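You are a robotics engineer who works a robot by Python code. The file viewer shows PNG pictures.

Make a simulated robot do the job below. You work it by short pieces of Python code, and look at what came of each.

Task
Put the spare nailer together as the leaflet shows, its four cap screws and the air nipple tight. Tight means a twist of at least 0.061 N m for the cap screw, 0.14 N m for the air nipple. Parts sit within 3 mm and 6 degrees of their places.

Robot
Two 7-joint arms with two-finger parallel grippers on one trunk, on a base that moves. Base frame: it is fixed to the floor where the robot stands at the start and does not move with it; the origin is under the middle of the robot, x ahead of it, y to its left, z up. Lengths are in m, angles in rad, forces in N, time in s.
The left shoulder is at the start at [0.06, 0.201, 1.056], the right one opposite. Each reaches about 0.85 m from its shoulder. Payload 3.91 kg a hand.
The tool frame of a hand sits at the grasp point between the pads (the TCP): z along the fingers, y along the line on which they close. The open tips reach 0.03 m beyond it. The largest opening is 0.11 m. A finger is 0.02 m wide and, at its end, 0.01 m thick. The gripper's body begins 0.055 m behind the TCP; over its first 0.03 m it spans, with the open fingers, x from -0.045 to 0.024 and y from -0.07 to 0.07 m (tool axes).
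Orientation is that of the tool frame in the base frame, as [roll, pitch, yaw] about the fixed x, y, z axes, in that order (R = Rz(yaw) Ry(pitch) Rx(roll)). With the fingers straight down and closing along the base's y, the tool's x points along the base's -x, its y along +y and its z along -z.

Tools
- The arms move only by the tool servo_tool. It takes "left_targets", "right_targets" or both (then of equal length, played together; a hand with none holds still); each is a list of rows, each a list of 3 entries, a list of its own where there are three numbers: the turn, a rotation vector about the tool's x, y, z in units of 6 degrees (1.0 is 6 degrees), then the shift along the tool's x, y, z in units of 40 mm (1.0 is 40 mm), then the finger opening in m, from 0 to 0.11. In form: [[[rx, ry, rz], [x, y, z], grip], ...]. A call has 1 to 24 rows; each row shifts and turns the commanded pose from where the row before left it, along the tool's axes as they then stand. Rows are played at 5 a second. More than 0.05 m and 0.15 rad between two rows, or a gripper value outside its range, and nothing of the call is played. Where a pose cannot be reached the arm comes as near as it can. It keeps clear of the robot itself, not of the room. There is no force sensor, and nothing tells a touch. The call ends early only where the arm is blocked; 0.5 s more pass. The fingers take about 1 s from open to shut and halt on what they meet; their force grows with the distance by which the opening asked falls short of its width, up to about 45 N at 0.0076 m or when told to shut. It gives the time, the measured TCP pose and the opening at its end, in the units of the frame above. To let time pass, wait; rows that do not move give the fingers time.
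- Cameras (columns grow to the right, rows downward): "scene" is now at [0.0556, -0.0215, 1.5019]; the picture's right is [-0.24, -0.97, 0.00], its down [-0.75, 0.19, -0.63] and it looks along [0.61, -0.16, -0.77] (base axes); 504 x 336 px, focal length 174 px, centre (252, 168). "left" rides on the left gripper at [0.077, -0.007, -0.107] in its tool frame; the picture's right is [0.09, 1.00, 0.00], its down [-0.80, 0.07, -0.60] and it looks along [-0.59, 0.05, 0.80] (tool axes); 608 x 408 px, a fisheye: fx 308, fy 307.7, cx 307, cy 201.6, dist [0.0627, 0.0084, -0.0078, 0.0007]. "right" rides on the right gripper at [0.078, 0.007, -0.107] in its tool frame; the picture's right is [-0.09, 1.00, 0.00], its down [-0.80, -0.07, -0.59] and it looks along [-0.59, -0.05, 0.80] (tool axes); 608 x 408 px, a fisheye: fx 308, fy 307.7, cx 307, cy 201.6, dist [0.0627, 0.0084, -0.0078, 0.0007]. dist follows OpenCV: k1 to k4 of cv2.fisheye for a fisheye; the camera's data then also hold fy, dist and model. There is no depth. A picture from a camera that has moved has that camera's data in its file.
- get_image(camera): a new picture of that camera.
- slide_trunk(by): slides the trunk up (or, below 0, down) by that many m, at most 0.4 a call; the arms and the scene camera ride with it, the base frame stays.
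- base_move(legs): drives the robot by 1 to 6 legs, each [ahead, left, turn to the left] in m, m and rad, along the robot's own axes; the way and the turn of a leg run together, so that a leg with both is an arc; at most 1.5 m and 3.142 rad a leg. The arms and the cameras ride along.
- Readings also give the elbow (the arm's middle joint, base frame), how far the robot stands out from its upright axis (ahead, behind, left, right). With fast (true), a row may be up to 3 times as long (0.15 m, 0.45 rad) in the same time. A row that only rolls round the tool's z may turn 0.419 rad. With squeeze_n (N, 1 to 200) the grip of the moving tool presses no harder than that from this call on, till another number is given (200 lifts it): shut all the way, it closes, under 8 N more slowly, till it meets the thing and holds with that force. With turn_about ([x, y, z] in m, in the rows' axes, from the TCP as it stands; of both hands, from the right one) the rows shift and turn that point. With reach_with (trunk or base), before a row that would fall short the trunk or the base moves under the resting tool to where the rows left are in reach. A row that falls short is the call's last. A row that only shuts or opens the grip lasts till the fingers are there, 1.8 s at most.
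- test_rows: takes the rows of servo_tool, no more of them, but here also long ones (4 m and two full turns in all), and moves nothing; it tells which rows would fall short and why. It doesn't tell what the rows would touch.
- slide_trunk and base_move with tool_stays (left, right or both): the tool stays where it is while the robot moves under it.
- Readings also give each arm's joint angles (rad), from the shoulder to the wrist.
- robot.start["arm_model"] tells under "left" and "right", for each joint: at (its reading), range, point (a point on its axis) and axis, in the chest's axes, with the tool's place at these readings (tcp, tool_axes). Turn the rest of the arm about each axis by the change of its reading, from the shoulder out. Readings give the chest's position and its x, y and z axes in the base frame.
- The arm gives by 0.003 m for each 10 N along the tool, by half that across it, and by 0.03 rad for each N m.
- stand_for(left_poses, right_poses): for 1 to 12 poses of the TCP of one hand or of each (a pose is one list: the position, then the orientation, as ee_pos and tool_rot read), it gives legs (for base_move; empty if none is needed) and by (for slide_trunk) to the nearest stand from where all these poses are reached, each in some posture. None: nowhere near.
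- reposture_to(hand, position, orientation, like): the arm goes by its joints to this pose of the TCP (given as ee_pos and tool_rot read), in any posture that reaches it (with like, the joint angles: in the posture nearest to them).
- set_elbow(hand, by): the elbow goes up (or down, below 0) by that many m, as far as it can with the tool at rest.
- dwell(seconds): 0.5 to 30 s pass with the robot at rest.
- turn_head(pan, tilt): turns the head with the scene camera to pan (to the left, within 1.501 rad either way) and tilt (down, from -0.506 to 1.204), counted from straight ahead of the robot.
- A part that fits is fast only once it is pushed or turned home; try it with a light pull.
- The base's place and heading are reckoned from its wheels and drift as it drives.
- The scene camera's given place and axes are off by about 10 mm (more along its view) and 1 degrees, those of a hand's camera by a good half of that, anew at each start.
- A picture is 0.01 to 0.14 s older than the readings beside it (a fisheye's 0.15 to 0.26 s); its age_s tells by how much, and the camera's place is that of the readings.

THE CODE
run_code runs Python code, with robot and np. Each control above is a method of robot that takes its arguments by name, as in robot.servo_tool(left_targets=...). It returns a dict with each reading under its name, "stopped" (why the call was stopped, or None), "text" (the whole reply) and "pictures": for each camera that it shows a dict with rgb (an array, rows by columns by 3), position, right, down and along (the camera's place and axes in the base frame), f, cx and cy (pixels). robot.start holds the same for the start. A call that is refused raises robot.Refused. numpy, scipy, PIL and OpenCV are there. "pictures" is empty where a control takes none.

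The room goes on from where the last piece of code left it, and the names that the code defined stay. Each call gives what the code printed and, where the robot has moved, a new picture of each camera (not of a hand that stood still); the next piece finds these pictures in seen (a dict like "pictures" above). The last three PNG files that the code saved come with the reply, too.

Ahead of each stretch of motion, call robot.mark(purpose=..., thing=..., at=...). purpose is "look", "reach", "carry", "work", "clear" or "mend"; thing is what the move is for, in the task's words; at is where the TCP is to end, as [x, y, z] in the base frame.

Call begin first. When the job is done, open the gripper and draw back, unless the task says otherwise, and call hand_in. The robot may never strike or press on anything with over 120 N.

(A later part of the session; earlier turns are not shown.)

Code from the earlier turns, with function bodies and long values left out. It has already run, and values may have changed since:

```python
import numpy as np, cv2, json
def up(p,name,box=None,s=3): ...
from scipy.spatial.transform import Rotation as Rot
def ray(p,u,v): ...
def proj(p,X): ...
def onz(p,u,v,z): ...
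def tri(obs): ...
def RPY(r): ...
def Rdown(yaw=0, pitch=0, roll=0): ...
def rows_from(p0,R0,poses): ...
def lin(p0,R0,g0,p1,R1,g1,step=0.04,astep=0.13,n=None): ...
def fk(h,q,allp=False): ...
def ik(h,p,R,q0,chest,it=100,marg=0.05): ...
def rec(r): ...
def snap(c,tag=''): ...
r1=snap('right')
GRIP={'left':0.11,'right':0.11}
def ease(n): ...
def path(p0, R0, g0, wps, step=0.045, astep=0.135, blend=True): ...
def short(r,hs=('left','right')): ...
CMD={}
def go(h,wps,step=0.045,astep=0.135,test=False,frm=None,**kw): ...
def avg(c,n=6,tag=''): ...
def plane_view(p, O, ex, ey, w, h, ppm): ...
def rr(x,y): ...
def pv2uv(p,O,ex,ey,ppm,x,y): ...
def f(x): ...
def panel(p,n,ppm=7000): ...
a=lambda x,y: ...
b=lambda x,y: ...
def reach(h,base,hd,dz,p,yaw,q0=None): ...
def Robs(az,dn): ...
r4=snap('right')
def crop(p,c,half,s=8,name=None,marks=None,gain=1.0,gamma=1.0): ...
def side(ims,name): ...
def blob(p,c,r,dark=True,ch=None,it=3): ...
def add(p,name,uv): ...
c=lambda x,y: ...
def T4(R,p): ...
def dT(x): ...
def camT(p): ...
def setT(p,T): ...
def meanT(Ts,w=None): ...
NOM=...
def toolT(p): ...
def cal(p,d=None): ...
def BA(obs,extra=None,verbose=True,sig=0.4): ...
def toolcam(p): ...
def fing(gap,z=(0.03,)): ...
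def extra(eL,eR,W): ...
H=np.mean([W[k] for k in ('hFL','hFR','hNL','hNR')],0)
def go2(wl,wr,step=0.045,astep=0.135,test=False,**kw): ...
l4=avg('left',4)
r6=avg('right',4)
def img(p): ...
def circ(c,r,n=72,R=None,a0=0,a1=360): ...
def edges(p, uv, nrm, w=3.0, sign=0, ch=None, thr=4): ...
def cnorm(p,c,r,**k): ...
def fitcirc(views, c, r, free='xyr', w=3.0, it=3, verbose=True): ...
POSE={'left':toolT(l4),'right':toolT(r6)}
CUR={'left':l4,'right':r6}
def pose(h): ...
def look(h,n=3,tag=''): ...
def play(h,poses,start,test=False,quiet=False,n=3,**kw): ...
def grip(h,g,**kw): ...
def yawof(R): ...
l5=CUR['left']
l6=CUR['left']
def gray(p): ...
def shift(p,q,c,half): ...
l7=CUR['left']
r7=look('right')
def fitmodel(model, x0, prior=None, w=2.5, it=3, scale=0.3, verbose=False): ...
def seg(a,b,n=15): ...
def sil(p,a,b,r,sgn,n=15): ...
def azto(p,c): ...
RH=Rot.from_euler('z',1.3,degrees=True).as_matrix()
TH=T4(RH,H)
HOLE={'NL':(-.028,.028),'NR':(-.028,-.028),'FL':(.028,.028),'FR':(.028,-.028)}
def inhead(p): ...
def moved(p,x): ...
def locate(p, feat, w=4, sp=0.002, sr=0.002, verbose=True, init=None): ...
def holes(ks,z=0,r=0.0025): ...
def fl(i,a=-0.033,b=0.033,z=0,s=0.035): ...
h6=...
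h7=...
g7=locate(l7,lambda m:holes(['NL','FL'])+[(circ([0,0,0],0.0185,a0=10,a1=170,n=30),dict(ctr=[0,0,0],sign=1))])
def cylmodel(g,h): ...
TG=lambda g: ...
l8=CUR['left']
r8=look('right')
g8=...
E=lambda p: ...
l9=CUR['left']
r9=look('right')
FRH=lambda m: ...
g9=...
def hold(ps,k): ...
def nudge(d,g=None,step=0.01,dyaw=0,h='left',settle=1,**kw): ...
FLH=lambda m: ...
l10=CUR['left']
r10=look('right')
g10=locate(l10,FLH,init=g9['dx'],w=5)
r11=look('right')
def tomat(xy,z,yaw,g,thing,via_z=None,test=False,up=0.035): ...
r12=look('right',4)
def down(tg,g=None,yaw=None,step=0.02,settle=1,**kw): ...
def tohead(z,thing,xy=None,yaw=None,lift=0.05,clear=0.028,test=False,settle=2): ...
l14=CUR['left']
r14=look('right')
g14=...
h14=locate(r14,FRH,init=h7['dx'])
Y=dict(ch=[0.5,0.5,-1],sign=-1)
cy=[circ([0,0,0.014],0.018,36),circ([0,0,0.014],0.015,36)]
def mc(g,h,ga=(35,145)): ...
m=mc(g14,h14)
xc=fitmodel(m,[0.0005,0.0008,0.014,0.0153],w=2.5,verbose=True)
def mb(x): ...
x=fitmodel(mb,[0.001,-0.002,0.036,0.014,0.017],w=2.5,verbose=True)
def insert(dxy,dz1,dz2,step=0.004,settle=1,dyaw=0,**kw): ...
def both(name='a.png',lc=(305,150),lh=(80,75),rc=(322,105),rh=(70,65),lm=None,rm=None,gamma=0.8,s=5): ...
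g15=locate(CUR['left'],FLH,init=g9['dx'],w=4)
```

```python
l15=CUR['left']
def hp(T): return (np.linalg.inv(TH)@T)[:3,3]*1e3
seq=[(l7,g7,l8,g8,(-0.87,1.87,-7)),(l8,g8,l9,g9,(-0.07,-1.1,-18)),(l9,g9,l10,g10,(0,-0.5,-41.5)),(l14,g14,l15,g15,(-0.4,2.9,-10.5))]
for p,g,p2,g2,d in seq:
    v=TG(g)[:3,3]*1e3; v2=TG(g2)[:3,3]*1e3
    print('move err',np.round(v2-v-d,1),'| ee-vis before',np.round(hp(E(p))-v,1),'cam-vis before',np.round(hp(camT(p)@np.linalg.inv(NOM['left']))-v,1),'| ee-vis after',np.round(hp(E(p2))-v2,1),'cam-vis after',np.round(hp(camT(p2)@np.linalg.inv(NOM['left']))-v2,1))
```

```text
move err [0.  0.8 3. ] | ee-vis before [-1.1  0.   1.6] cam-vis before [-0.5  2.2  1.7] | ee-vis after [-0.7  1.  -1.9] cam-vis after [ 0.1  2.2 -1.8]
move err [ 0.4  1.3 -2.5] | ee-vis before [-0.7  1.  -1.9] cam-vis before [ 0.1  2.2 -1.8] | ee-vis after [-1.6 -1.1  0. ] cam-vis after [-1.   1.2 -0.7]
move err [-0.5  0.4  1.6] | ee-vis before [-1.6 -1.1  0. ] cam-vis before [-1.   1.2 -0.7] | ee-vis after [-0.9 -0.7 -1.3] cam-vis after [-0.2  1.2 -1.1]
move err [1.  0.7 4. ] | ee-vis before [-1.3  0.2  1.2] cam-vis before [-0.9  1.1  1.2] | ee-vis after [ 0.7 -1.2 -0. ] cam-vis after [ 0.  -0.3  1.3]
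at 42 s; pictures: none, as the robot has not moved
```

```python
d=[-0.001,-0.0007,0.0]; nudge(d); look('right')
l16=CUR['left']; g16=locate(l16,FLH,init=g9['dx'],w=4); print('tool',TG(g16)[:3,3]*1e3,'ee',hp(E(l16)))
both(lh=(50,50),s=8,rh=(45,45),rc=(322,115))
```

```text
t=42.2 left [ 0.6063 -0.4435  1.0089] gap 0.0274 err mm [-0.6  1.6 -3.8] deg [-0.11  0.11 -0.08] q [-0.354, 0.686, 0.187, 1.482, -0.45, 1.197, -0.445] 
  curves (n, median px): [(20, 0.29), (24, 0.25), (15, 0.56), (15, 0.1), (15, 0.14)]
  camera shift mm [ 0.19 -0.19  0.35] deg [-0.01 -0.01 -0.03]
tool [ 0.644   1.0343 46.5705] ee [ 0.62    1.6017 45.2731]
at 42 s; pictures: scene, a.png
```

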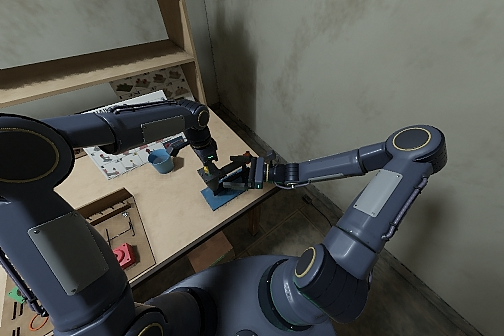

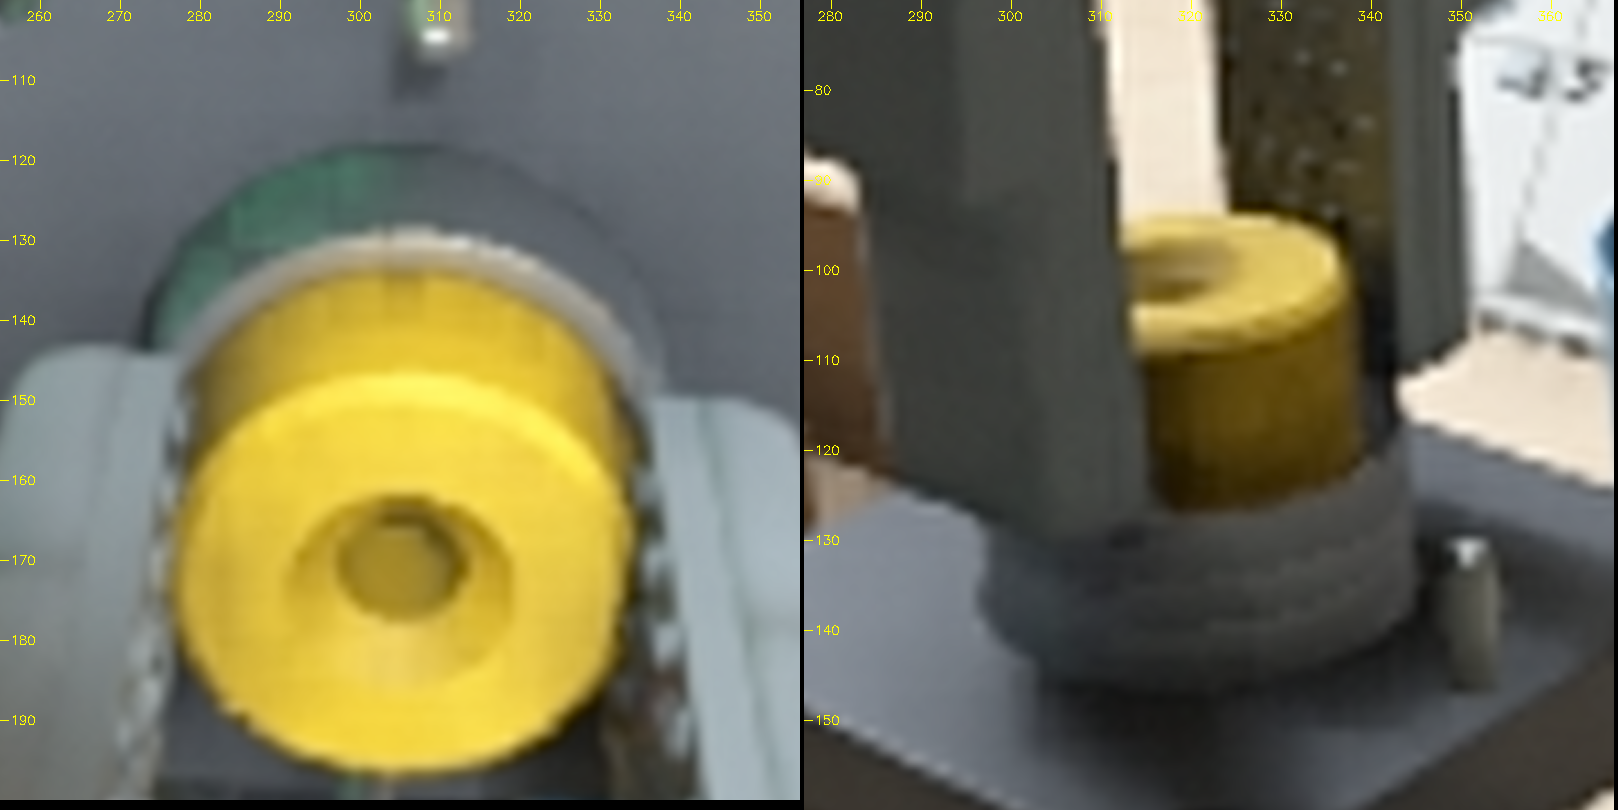

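```python
Rm=meanT([toolT(p) for p in (l14,l15,l16)])[:3,:3]
CMD['left']=((TH@np.r_[0.0003,0.0006,0.0458,1])[:3],Rm)
T_=meanT([toolT(p) for p in (r6,r7,r8,r9,r10,r11,r12,r14)]); CMD['right']=(T_[:3,3],T_[:3,:3])
HIST=[]
def pose(h): return CMD[h][0].copy(),CMD[h][1].copy()
def measT(p): return meanT([T4(p['tR'],p['tp']),camT(p)@np.linalg.inv(NOM[p['cam']])])
def toolT(p):
    M=measT(p)
    if 'C' in p and np.linalg.norm(p['C'][:3,3]-M[:3,3])<0.004: return meanT([M,p['C']],[0.6,0.4])
    return M
def look(h,n=3,tag=''):
    p=avg(h,n,tag); p['C']=T4(CMD[h][1],CMD[h][0]); POSE[h]=measT(p); CUR[h]=p; return p
def play(h,poses,start,test=False,quiet=False,n=3,**kw):
    rows=rows_from(start[0],start[1],poses)
    if test:
        print(len(rows),robot.test_rows(**{h+'_targets':rows[:24]})['text']); return
    for i in range(0,len(rows),24):
        r=rec(robot.servo_tool(**{h+'_targets':rows[i:i+24]},**kw))
        if r['stopped']: break
    GRIP[h]=poses[-1][2]; CMD[h]=(poses[-1][0].copy(),poses[-1][1].copy())
    pp=look(h,n); p,R=POSE[h][:3,3],POSE[h][:3,:3]; HIST.append(pp)
    if not quiet or r['stopped']:
        print('t=%.1f'%r['clock'],h,np.round(p,4),'gap',r[h+'_finger_gap'],'err mm',np.round((p-poses[-1][0])*1000,1),'deg',np.round(np.degrees(Rot.from_matrix(R@poses[-1][1].T).as_rotvec()),2),'q',r[h+'_joint angles'],('STOPPED '+str(r['stopped'])+r['text']) if r['stopped'] else '')
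    return r
robot.mark(purpose='clear',thing='yellow bumper (step 3)',at=[H[0],H[1],1.009])
grip('left',0.04); look('right'); both()
```

```text
t=43.2 left [ 0.6067 -0.4442  1.0103] gap 0.0405 err mm [ 0.6 -0.1  1.8] deg [ 0.1   0.11 -0.01] q [-0.354, 0.688, 0.187, 1.478, -0.45, 1.201, -0.445]
at 43 s; pictures: scene, left, a.png
```

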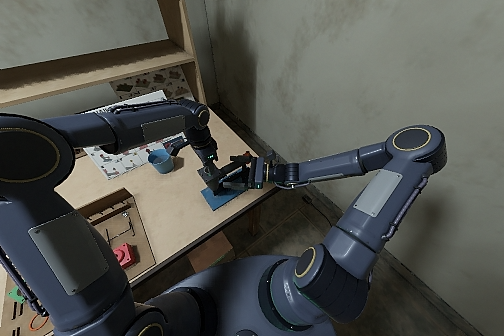

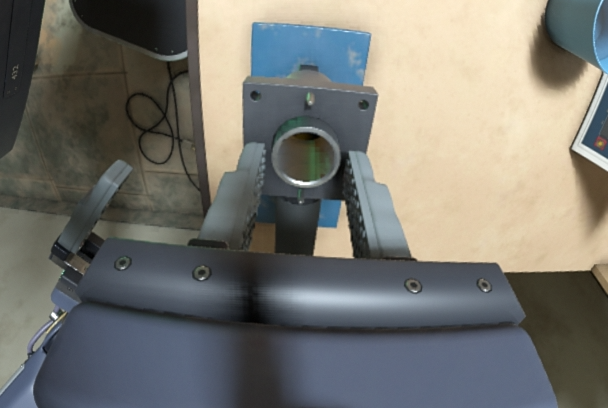

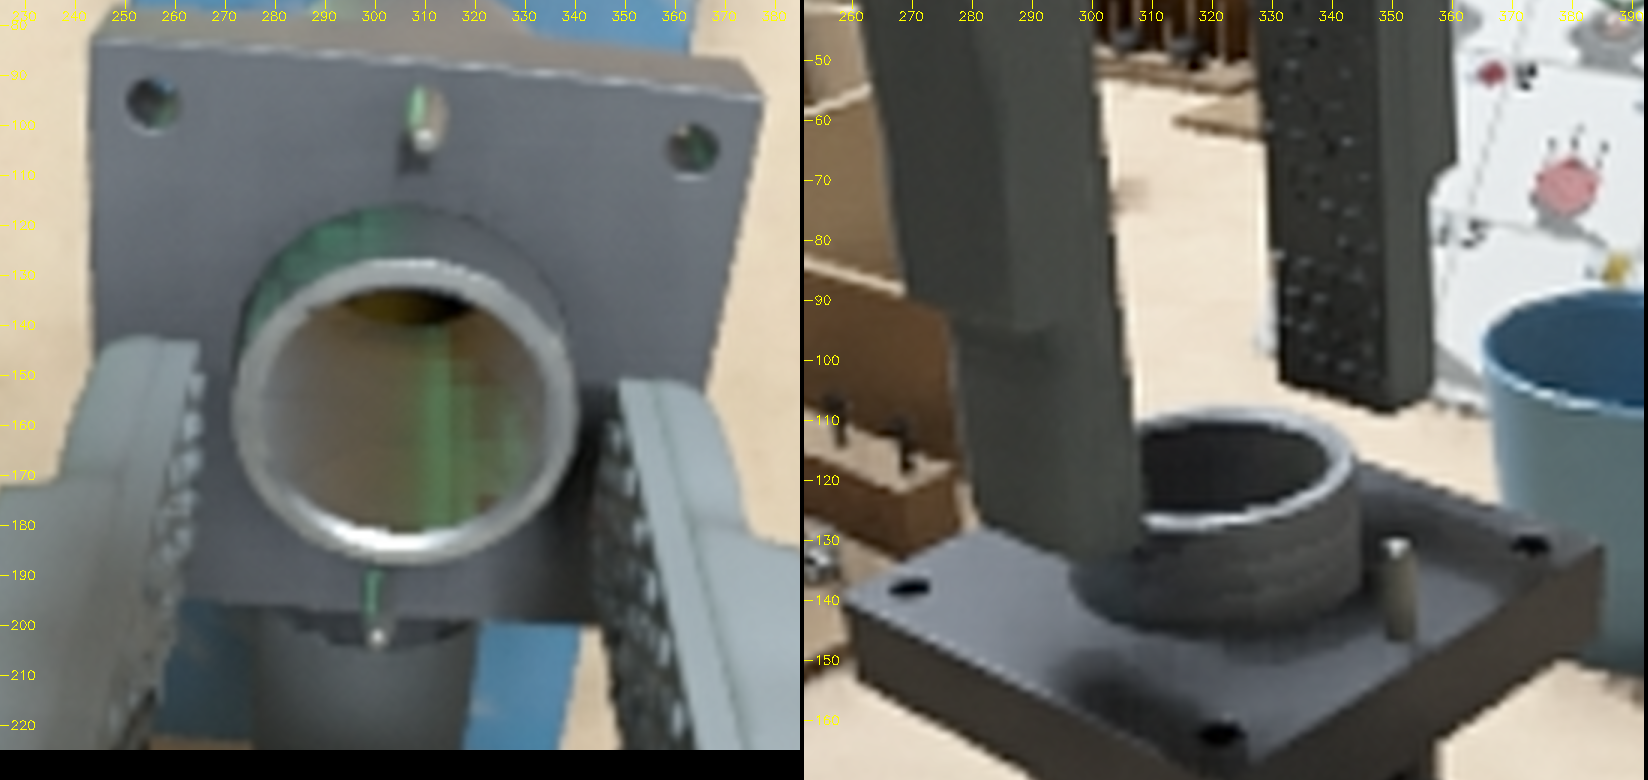

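```python
l17=CUR['left']; g17=locate(l17,FLH,init=g9['dx'],w=4); print('tool',TG(g17)[:3,3]*1e3)
o,d=ray(g17,305,140); print('bumper far edge at',o+d*(-0.0135-o[1])/d[1])
c4,c5,c6_=cal(l4),cal(l5),cal(l6)
pc,pr=fitcirc([(c4,dict(sign=-1,arcs=[(-120,120)])),(c5,dict(sign=-1,arcs=[(-120,120)]))],onz(c4,449,101.5,0.866),0.0148,free='xyzr',w=4)
print(tri([(c4,456,107.5),(c5,505.3,146.5),(cal(r1),588.6,174.4)]))
side([crop(l5,(480,120),(65,60),7,marks=[proj(c5,circ(pc,pr,36))],gamma=1.5),crop(r4,(319,105),(25,25),14),crop(r6,(205,90),(25,25),14)],'a.png')
```

```text
curves (n, median px): [(22, 0.33), (24, 0.41), (15, 0.51), (15, 0.19), (15, 0.16)]
  camera shift mm [-0.1  -0.53 -0.11] deg [-0.02 -0.02 -0.09]
tool [ 0.4791 -0.0242 46.7802]
bumper far edge at [ 0.0004 -0.0135 -0.0383]
circle [0.7635 0.1761 0.8606] d=28.54 mm n 94 med 0.12
(array([0.7669, 0.1789, 0.8645]), [0.0012, 0.001, 0.0013])
at 43 s; pictures: none, as the robot has not moved
```

View /workdir/runs/start0/a.png

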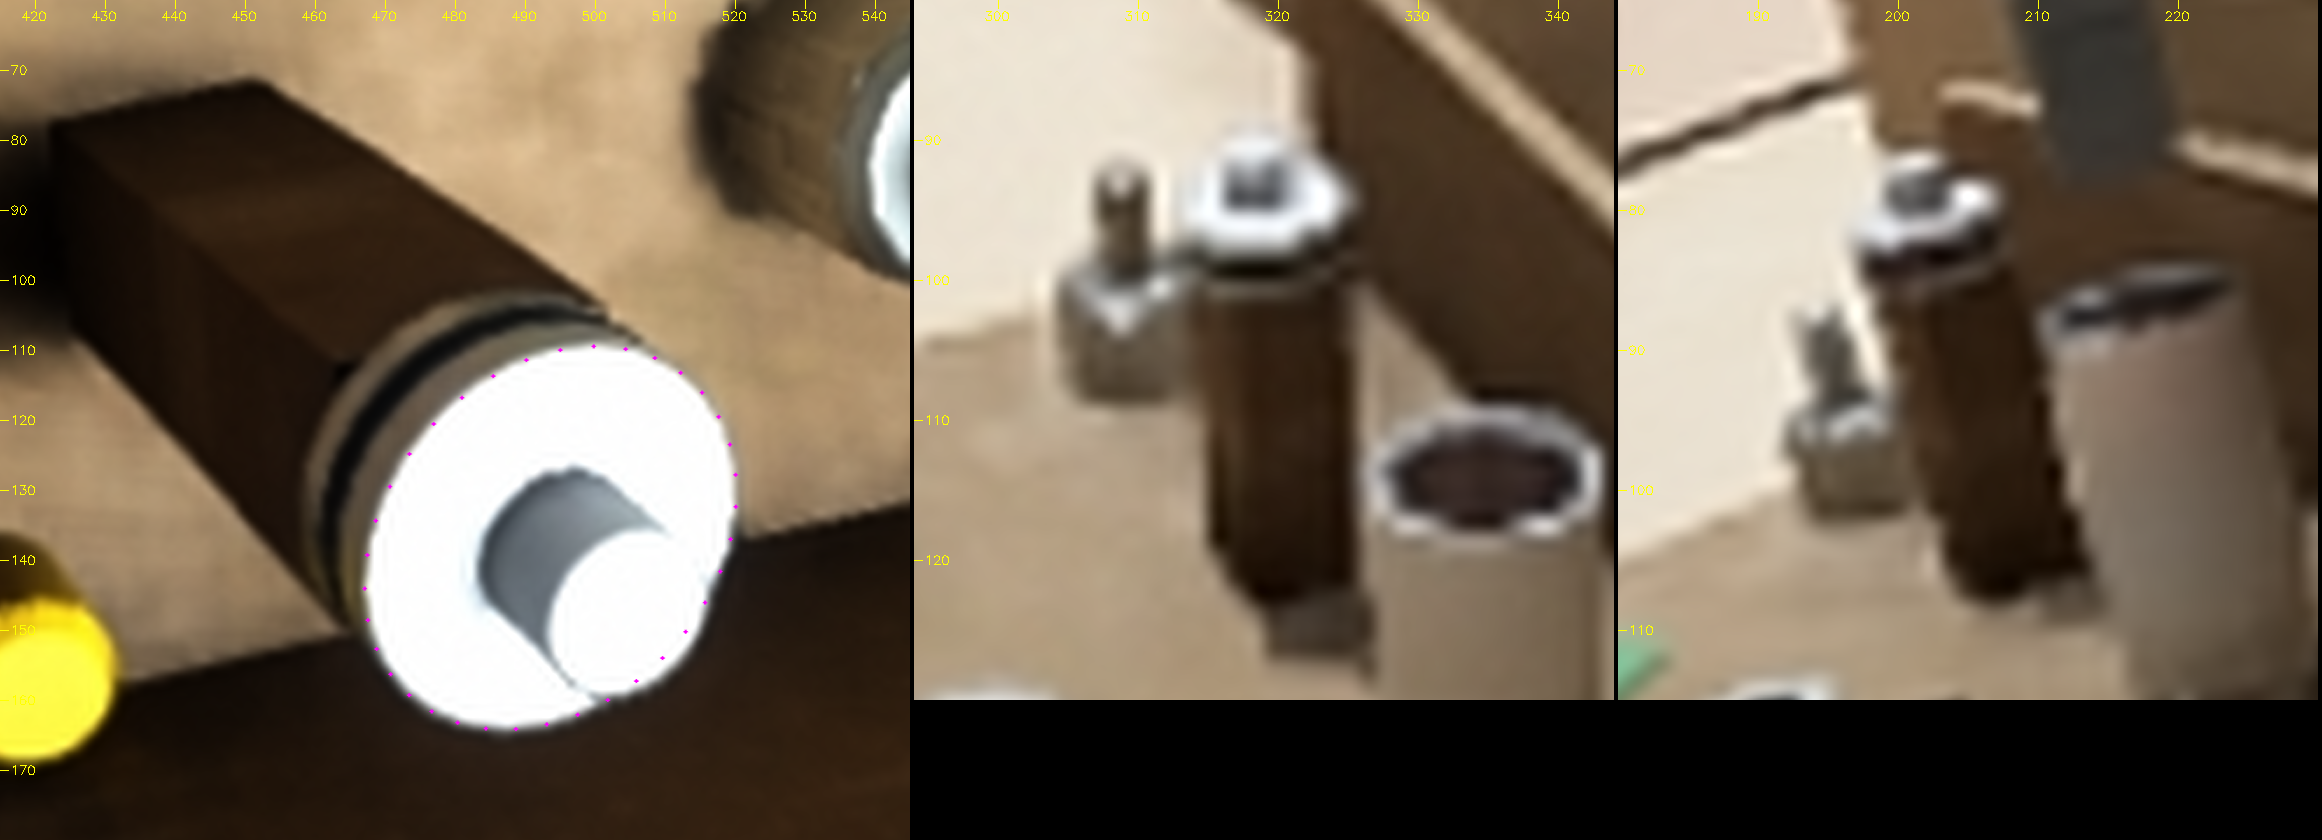

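```python
tomat((0.7615,0.172),0.932,-22,0.032,'piston with driver (step 4)',via_z=0.98,test=True)
tomat((0.7615,0.172),0.932,-22,0.032,'piston with driver (step 4)',via_z=0.98)
l18=CUR['left']; c18=cal(l18)
pc,pr=fitcirc([(c4,dict(sign=-1,arcs=[(-120,120)])),(c5,dict(sign=-1,arcs=[(-120,120)]))],pc,pr,free='xyzr',w=2)
crop(l18,(305,130),(110,70),6,'a.png',gamma=1.3,marks=[proj(c18,circ(pc,pr,24))])
```

```text
18 every row is in reach
t=48.0 left [0.7601 0.172  0.9316] gap 0.0322 err mm [-1.4  0.  -0.4] deg [ 0.13 -0.01  0.24] q [0.747, 0.677, -0.255, 1.012, -0.054, 1.183, -0.909] 
circle [0.7635 0.1761 0.8606] d=28.55 mm n 93 med 0.12
at 48 s; pictures: scene, left, a.png
```

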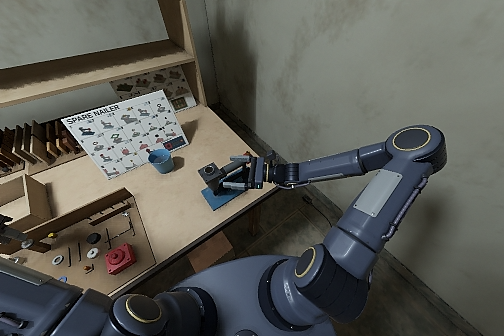

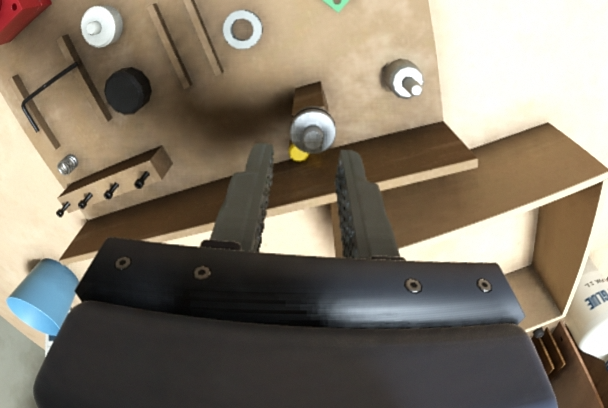

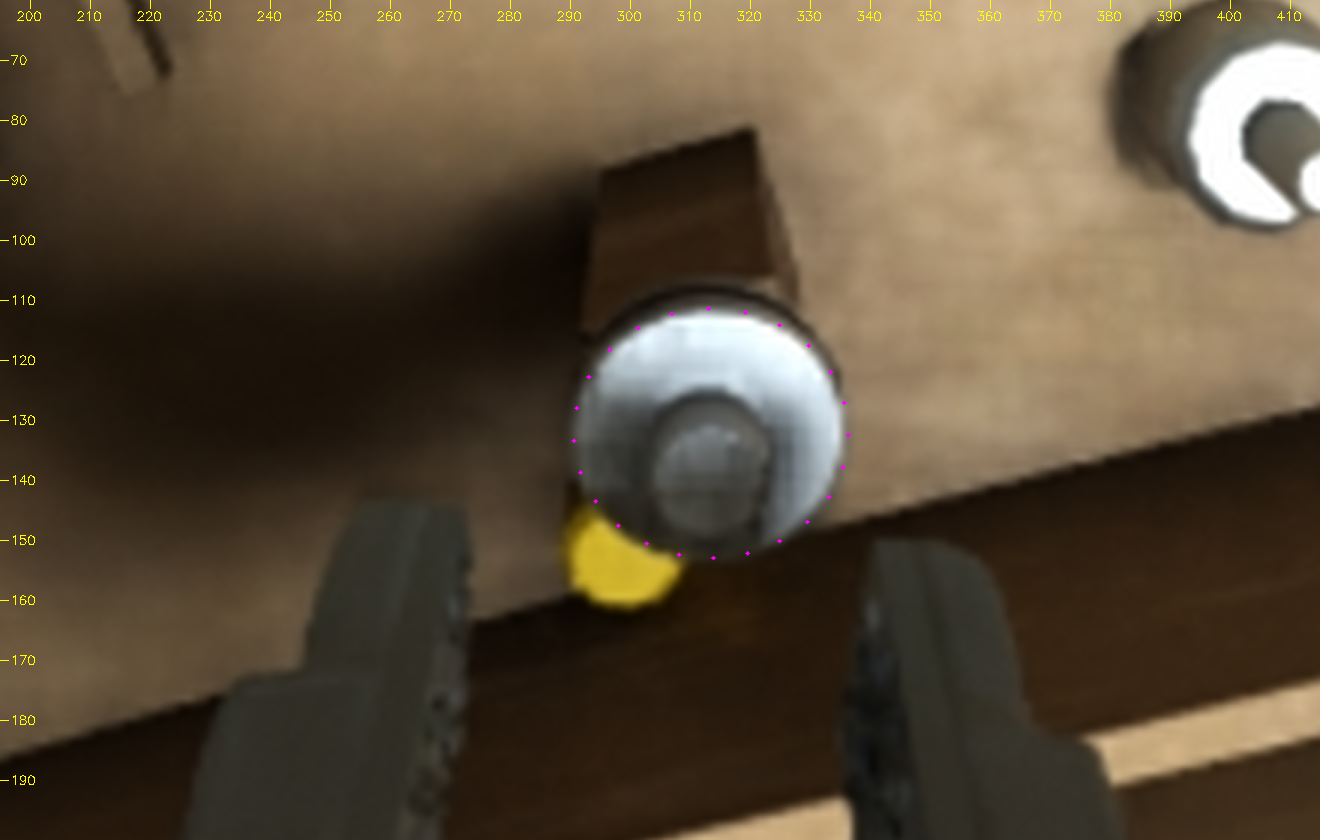

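```python
pc,pr=fitcirc([(c4,dict(sign=-1,arcs=[(-120,120)])),(c5,dict(sign=-1,arcs=[(-120,120)])),(c18,dict(sign=-1,arcs=[(60,230)]))],pc,pr,free='xyzr',w=2)
print(tri([(c4,456,107.5),(c5,505.3,146.5),(c18,313.4,139.5)]))
p18,_=fitcirc([(c18,dict(sign=-1,arcs=[(60,250)]))],pc,pr,free='xy',w=2)
tg=[p18[0],p18[1],pc[2]+0.0318]
robot.mark(purpose='reach',thing='piston with driver (step 4)',at=tg)
down(tg,0.024,-22)
l19=CUR['left']; t19=toolcam(l19)
def intool(p,X): return (np.linalg.inv(toolT(p))@np.r_[X,1])[:3]
pt,_=fitcirc([(t19,dict(sign=-1,arcs=[(-70,70)]))],intool(l19,p18),pr,free='xy',w=4)
crop(l19,(305,150),(70,60),8,'a.png',gamma=0.9,marks=[proj(t19,circ(pt,pr,24))])
```

```text
circle [0.7634 0.1759 0.861 ] d=28.33 mm n 129 med 0.16
(array([0.7629, 0.176 , 0.8708]), [0.0002, 0.0003, 0.0003])
circle [0.7635 0.1758 0.861 ] d=28.33 mm n 38 med 0.18
t=48.8 left [0.7633 0.1763 0.8946] gap 0.0242 err mm [-0.3  0.5  1.8] deg [0.15 0.14 0.24] q [0.773, 0.744, -0.248, 1.007, -0.044, 1.122, -0.918] 
circle [-0.0004  0.001   0.0329] d=28.33 mm n 25 med 0.15
at 49 s; pictures: scene, left, a.png
```

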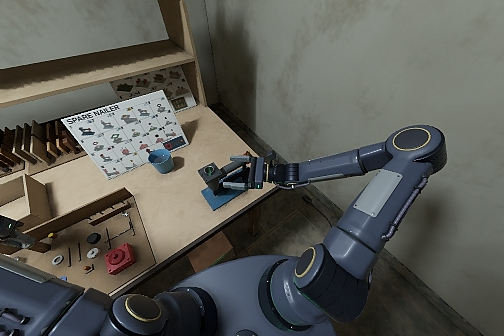

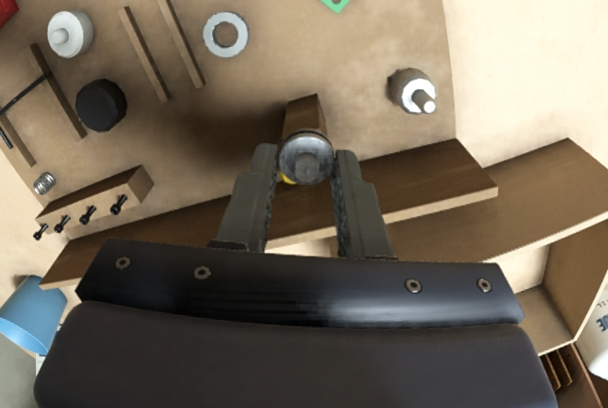

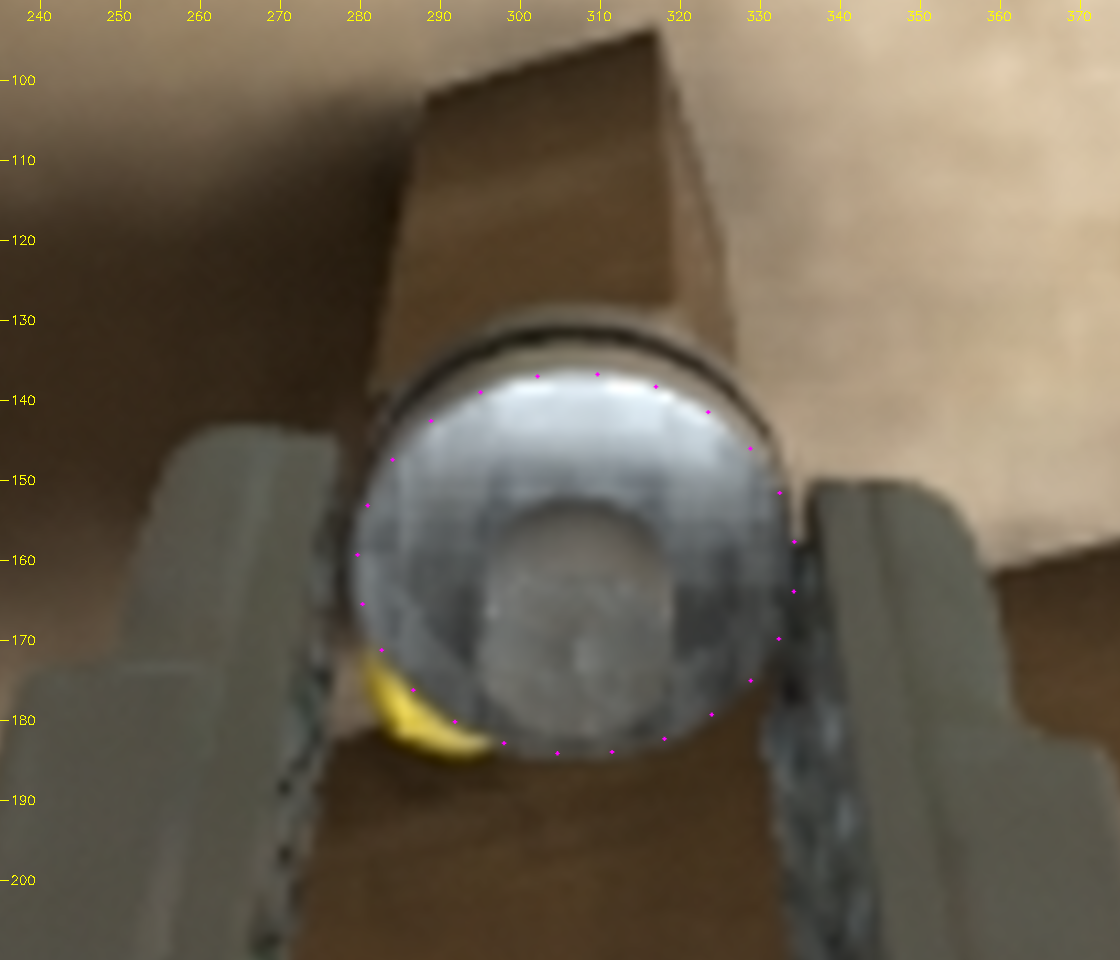

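```python
r=rec(robot.dwell(seconds=0.5)); l20=look('left'); print(r['clock'],r['left_ee_pos'],r['left_finger_gap'])
print(shift(l19,l20,(412,90),20),shift(l19,l20,(225,34),20),shift(l19,l20,(305,135),14))
t20=toolcam(l20)
pt,_=fitcirc([(t20,dict(sign=-1,arcs=[(-50,50)]))],[0,0,0.0318],pr,free='xy',w=5)
crop(l20,(305,150),(70,60),8,'b.png',gamma=0.9,marks=[proj(t20,circ(pt,pr,24))])
```

```text
49.3 [0.7639, 0.1758, 0.8948] 0.0242
[-0.1382 -0.0609] [-0.0418  0.0469] [-0.3409 -0.222 ]
circle [0.0002 0.0008 0.0318] d=28.33 mm n 18 med 0.09
at 49 s; pictures: scene, b.png
```

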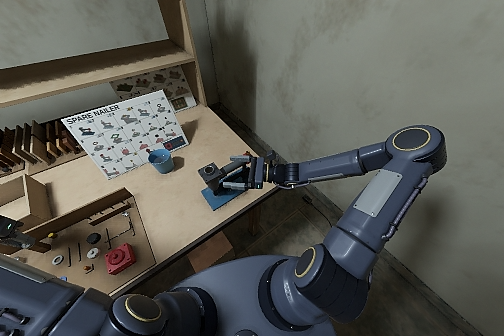

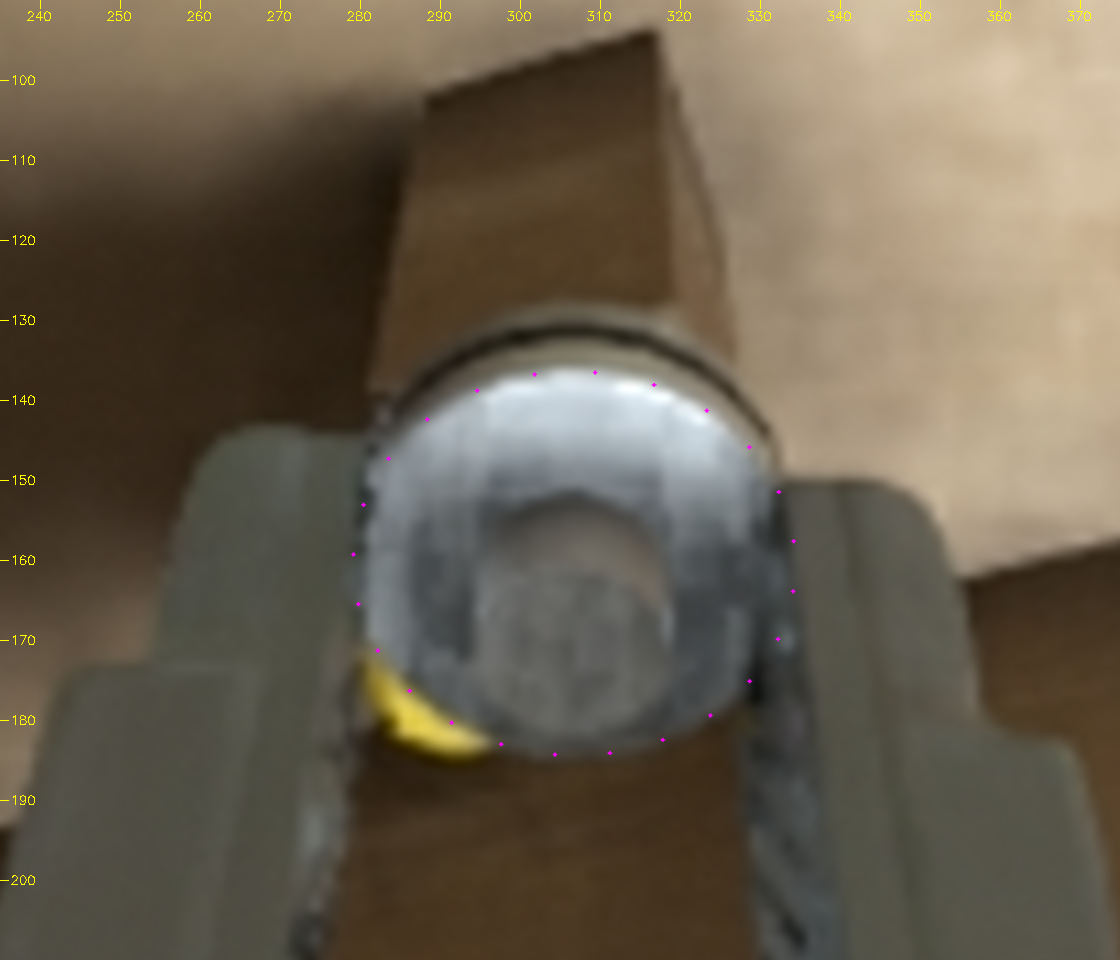

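```python
def close(dt=(0,0,0),f=30,pre=None):
    p,R=pose('left'); p1=p+R@np.array(dt); ps=[]
    if np.linalg.norm(dt)>0.0004: ps=[(p1,R,pre or GRIP['left'])]
    else: p1=p
    return play('left',ps+[(p1,R,0.0),(p1,R,0.0)],(p,R),squeeze_n=f)
close((0,0.0008,0.0006),30)
lg=CUR['left']
tohead(1.092,'piston with driver (step 4)',lift=0.085,clear=0.02,test=True)
tohead(1.092,'piston with driver (step 4)',lift=0.085,clear=0.02)
look('right'); l21,r21=CUR['left'],CUR['right']
both(lc=(305,130),lh=(70,70),rc=(322,80),rh=(60,80),s=6)
```

```text
t=51.0 left [0.7638 0.1766 0.8952] gap 0.0108 err mm [-0.  0.  3.] deg [-0.01 -0.02  0.18] q [0.777, 0.745, -0.246, 1.005, -0.042, 1.121, -0.922] 
22 every row is in reach
t=56.8 left [ 0.6047 -0.4438  1.0932] gap 0.0107 err mm [-1.1  0.9  1.2] deg [ 0.25 -0.03 -0.04] q [-0.393, 0.618, 0.229, 1.323, -0.426, 1.436, -0.466]
at 57 s; pictures: scene, left, a.png
```

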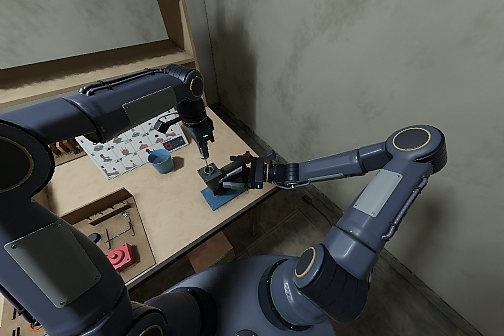

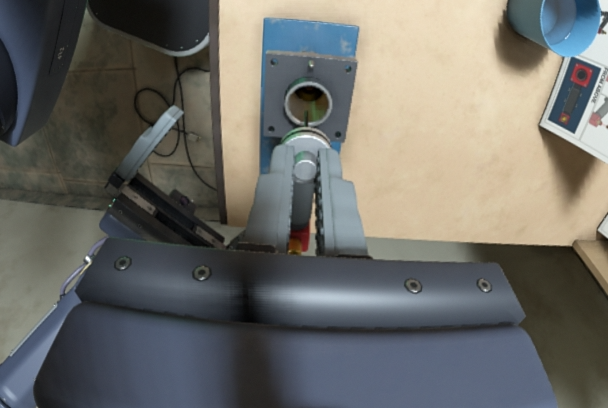

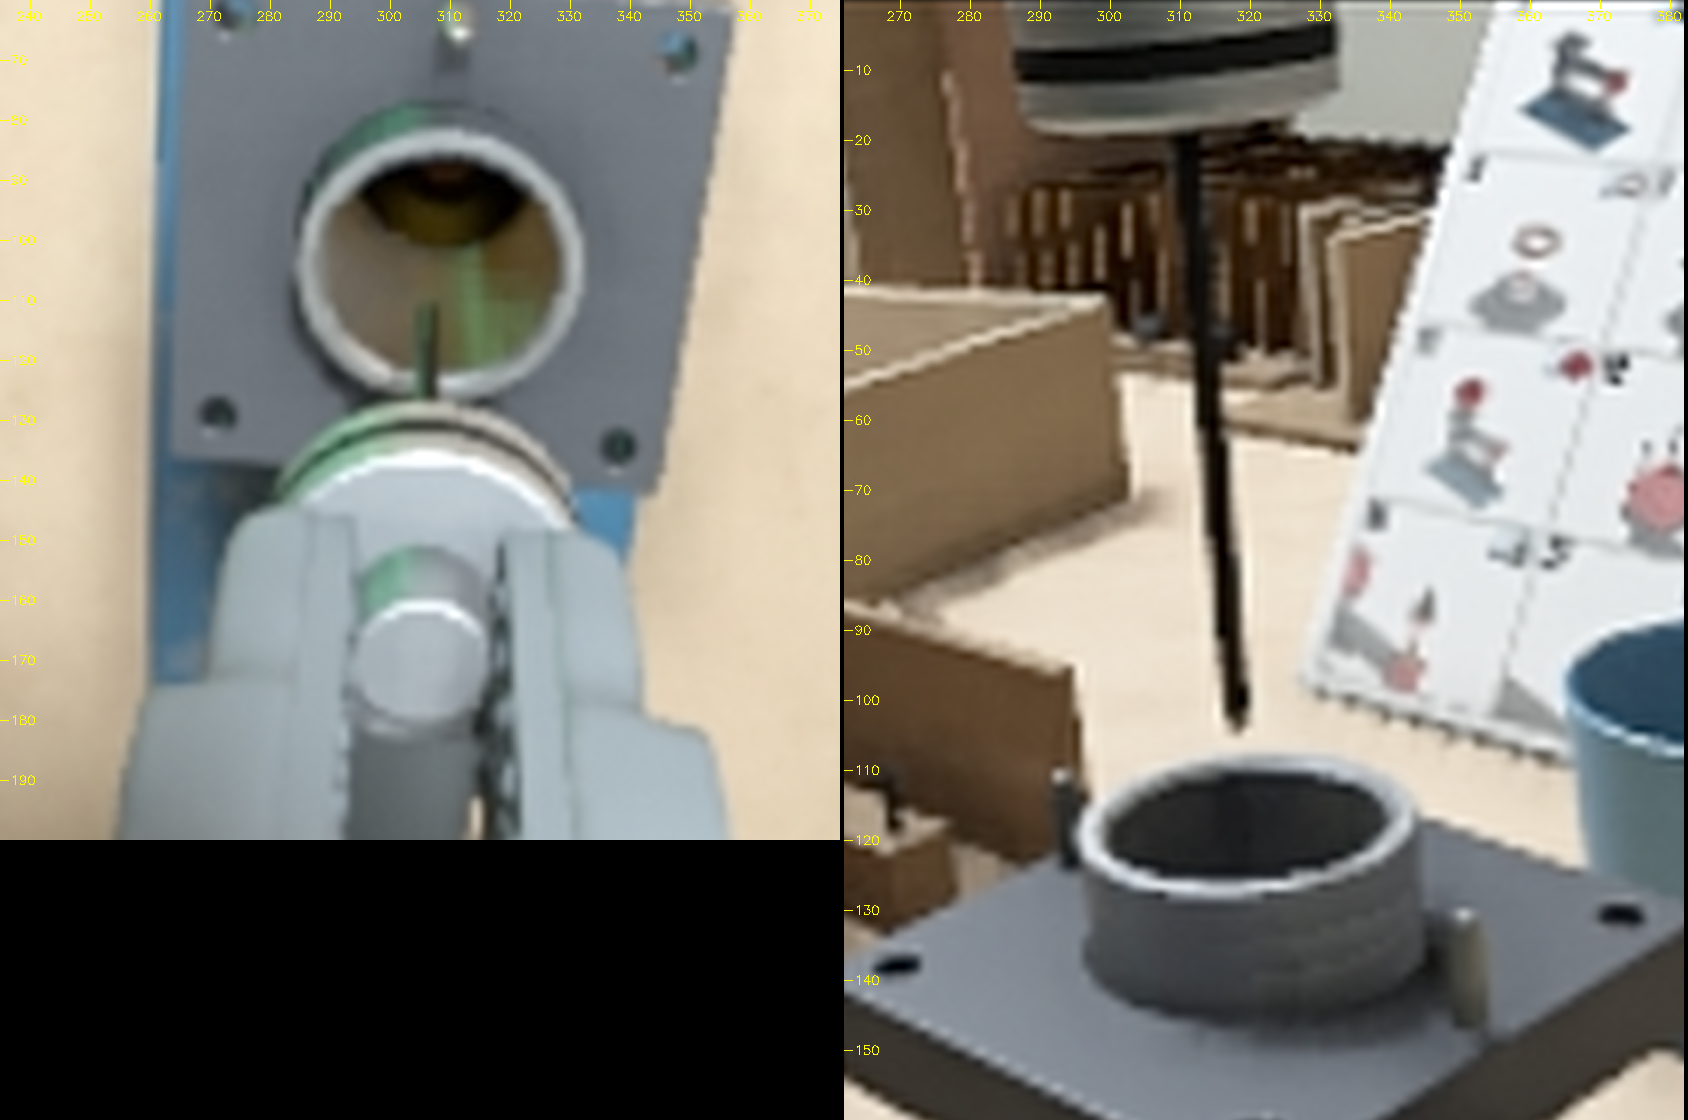

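```python
q21,q6,q10,q17=inhead(l21),inhead(r6),inhead(l10),inhead(l17)
def headm(x):
    a,b,s_,rh,py,px1,px2,ph=x[24:]
    out=[]
    def hl(m,ks):
        for k in ks:
            c=[np.sign(HOLE[k][0])*a,np.sign(HOLE[k][1])*b,0]; out.append((m,circ(c,rh,24),dict(ctr=c)))
    m=moved(q21,x[:6]); hl(m,HOLE); out+=[(m,fl('N',s=s_),{}),(m,fl('F',s=s_),{})]
    m=moved(q6,x[6:12]); hl(m,HOLE); out+=[(m,circ([0,0,0],0.0185),dict(ctr=[0,0,0],sign=1)),(m,fl('F',s=s_),{}),(m,fl('L',0.008,0.033,s=s_),{}),(m,fl('L',-.033,-.008,s=s_),{})]
    for c in ([px1,py,0],[px2,-py,0]):
        c=np.array(c)
        for sg in (1,-1): out.append((m,sil(m,c+[0,0,0.002],c+[0,0,0.009],0.0017,sg,8),dict(w=1.8)))
    for k,qq in ((12,q10),(18,q17)):
        m=moved(qq,x[k:k+6]); hl(m,['NL','FL']); out+=[(m,fl('N',0.012,0.03,s=s_),{}),(m,fl('F',0.012,0.03,s=s_),{})]
        c=np.array([px1,py,0])
        for sg in (1,-1): out.append((m,sil(m,c+[0,0,0.002],c+[0,0,0.009],0.0017,sg,8),dict(w=1.8)))
    return out
x0=np.r_[0.001,-0.001,-0.001,0,0,0,h6['dx'],g10['dx'],g17['dx'],0.028,0.028,0.0345,0.0025,0.029,0,0,0.012]
g21=locate(l21,lambda m:holes(HOLE)+[(fl('N',s=0.0345),{}),(fl('F',s=0.0345),{})],w=4); x0[:6]=g21['dx']
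pr_=lambda x:np.r_[(x[:24].reshape(4,6)/[.002,.002,.002,.003,.003,.003]).ravel()*1.5,(x[24:]-x0[24:])/0.002]
xh=fitmodel(headm,x0,pr_,w=2.5,it=4,verbose=True); print(np.round(xh[24:]*1e3,2)); print(np.round(xh[:24].reshape(4,6)*[1e3,1e3,1e3,57.3,57.3,57.3],2))
M=headm(xh)
side([crop(l21,(308,100),(55,50),8,gamma=0.8,marks=[proj(p,X) for p,X,o in M if p['id']==l21['id']]),crop(r6,(322,140),(70,50),7,gamma=0.8,marks=[proj(p,X) for p,X,o in M if p['id']==r6['id']])],'c.png')
```

```text
curves (n, median px): [(17, 0.23), (24, 0.18), (17, 0.19), (24, 0.12), (5, 0.08), (15, 0.1)]
  camera shift mm [ 0.01 -1.23  0.62] deg [-0.05  0.01 -0.03]
  curves (n, median px): [(18, 0.16), (24, 0.22), (17, 0.17), (24, 0.1), (4, 0.38), (15, 0.17), (22, 0.14), (24, 0.12), (16, 0.32), (23, 0.25), (72, 0.11), (14, 0.12), (15, 0.12), (13, 0.09), (8, 0.55), (8, 0.61), (8, 0.1), (8, 0.05), (22, 0.1), (24, 0.14), (15, 0.14), (15, 0.09), (8, 0.27), (8, 0.06), (21, 0.18), (24, 0.2), (15, 0.21), (15, 0.15), (8, 0.14), (7, 0.4)]
[28.01 28.06 34.72  2.58 29.95  0.24  0.37 12.  ]
[[ 0.06 -1.05  1.17 -0.06  0.01 -0.05]
 [-1.93 -3.66 -0.93  0.15  0.05 -0.11]
 [ 0.8  -0.    1.88 -0.   -0.02 -0.27]
 [-0.22 -0.39  0.64 -0.03 -0.08 -0.18]]
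at 57 s; pictures: c.png
```

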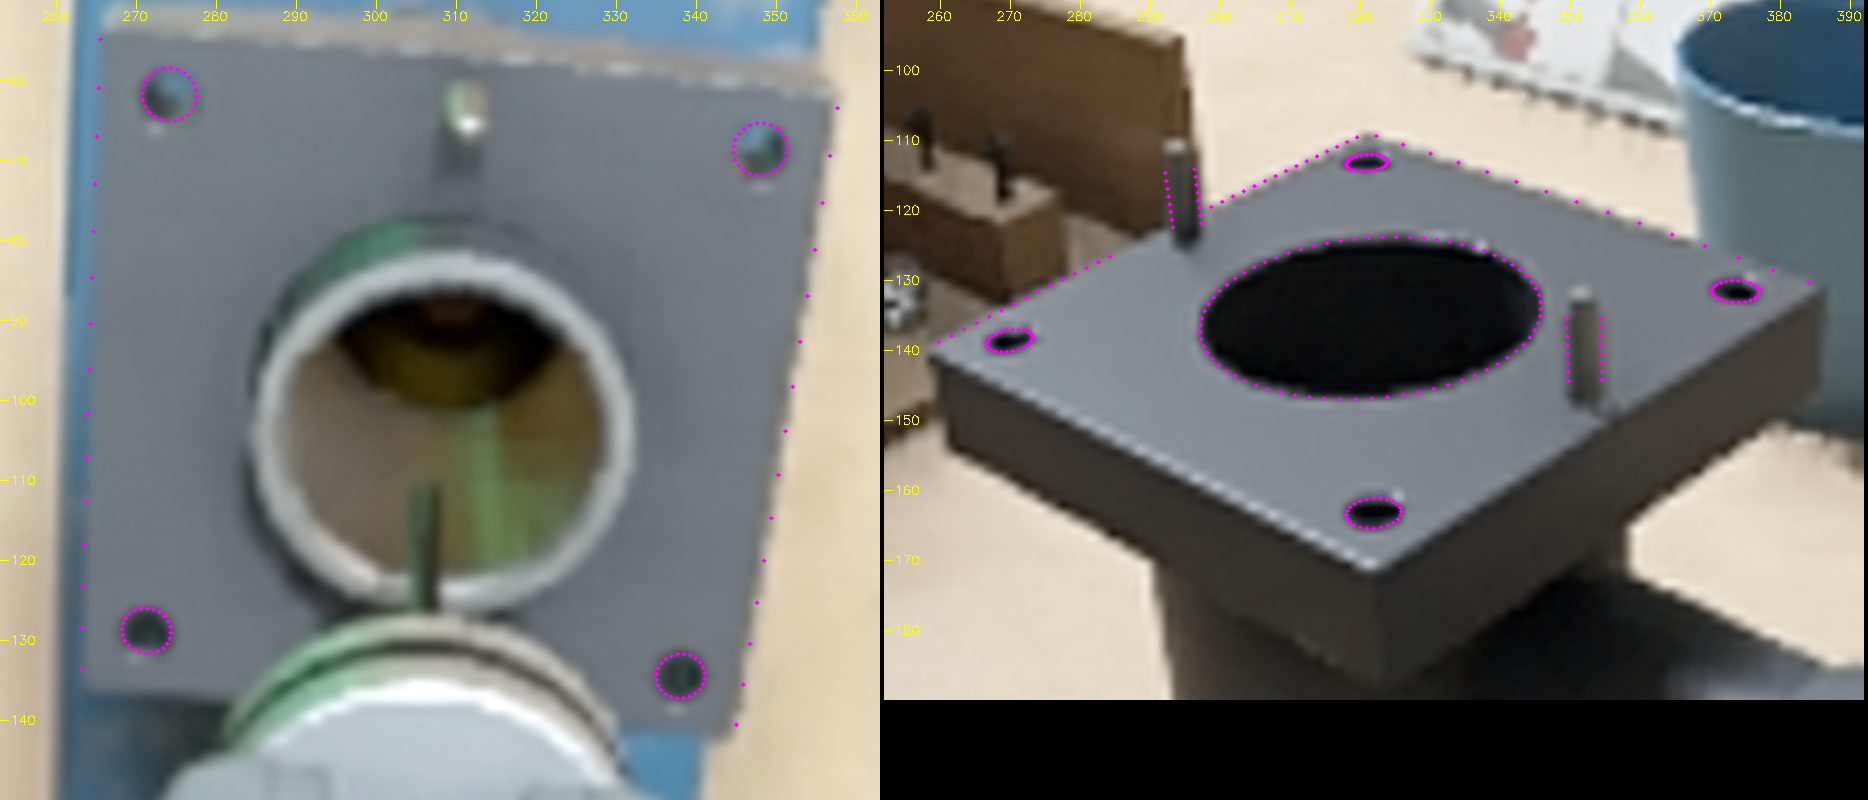

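```python
def holes(ks,z=0,r=0.00255): return [(circ([*HOLE[k],z],r,24),dict(ctr=[*HOLE[k],z])) for k in ks]
FLH=lambda m:holes(['NL','FL'])+[(fl('N',0.012,0.03,s=0.0347),{}),(fl('F',0.012,0.03,s=0.0347),{})]
g21=moved(q21,xh[:6]); g21['dx']=xh[:6]
h21=locate(r21,lambda m:holes(['NL','NR','FR'])+[(fl('F',-0.033,0.0,s=0.0347),{})],init=h7['dx'])
xc=fitmodel(mc(g21,h21,(0,355)),[0.0005,0.0008,0.014,0.0157],w=2.5,verbose=True); print('cyl',xc*1e3)
tip=tri([(g21,306.3,110.6),(h21,318.2,104.3)]); print(tip)
def md(x):
    a=np.r_[x[:2],0.027]; b=np.r_[x[2:4],0.08]; u=lambda f:a+(b-a)*f
    return [(h21,sil(h21,u(0.05),u(0.6),x[4],s_),dict(ctr=u(.3),sign=1)) for s_ in (1,-1)]+[(g21,sil(g21,u(0.03),u(0.3),x[4],s_,8),dict(ctr=u(.2),sign=1)) for s_ in (1,-1)]+[(g21,circ(u(1.25),0.0142,20,a0=40,a1=140),dict(ctr=u(1.25),sign=-1,wt=0.0))]+[(h21,sil(h21,u(1.14),u(1.2),0.0145,s_,5),dict(ctr=u(1.17),wt=0.5)) for s_ in (1,-1)]
x=fitmodel(md,[tip[0][0],tip[0][1],tip[0][0],tip[0][1],0.0014],w=2,verbose=True); print(x*1e3,'tool',TG(g21)[:3,3]*1e3,TG(g21)[:3,2],'cmd',hp(l21['C']))
```

```text
curves (n, median px): [(24, 0.11), (24, 0.09), (24, 0.17), (12, 0.28)]
  camera shift mm [-1.63 -3.12 -0.54] deg [ 0.07  0.04 -0.16]
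  curves (n, median px): [(24, 0.3), (23, 0.21), (8, 0.24), (7, 0.12), (20, 0.17)]
cyl [ 0.5824  0.4258 13.9732 15.2196]
(array([-0.0008, -0.0005,  0.0247]), [0.0001, 0.0001])
  curves (n, median px): [(15, 0.1), (15, 0.18), (5, 0.42), (8, 0.29), (15, 0.97), (5, 0.06), (5, 0.2)]
[-0.8455 -0.8703  0.9019  0.9504  1.266 ] tool [ -0.6668  -0.5799 131.2167] [ 0.0002  0.0016 -1.    ] cmd [ -0.       0.     129.2731]
at 57 s; pictures: none, as the robot has not moved
```

```python
robot.mark(purpose='carry',thing='piston into the cylinder (step 4)',at=[H[0],H[1],1.01])
p,R=pose('left'); a_=p+RH@[0.0011,0.001,-0.012]; b_=a_+[0,0,-0.045]; c_=a_+[0,0,-0.059]
play('left',hold(path(p,R,0,[(a_,R,0,0.012),(b_,R,0,0.018),(c_,R,0,0.007)]),2),(p,R)); look('right')
l22,r22=CUR['left'],CUR['right']
g22=locate(l22,FLH,init=np.zeros(6),w=4); print('tool',TG(g22)[:3,3]*1e3,'cmd',hp(l22['C']))
both(lh=(50,50),s=8,rh=(45,45),rc=(322,110),lc=(305,140))
```

```text
t=58.6 left [ 0.6056 -0.4419  1.0217] gap 0.0107 err mm [-1.3  1.8  0.7] deg [0.26 0.04 0.  ] q [-0.353, 0.672, 0.202, 1.466, -0.457, 1.237, -0.44] 
  curves (n, median px): [(21, 0.14), (24, 0.15), (15, 0.25), (15, 0.12)]
  camera shift mm [0.04 0.37 0.39] deg [-0.   -0.02 -0.05]
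tool [ 0.345   2.4548 59.1091] cmd [ 1.1     1.     58.2731]
at 59 s; pictures: scene, left, a.png
```

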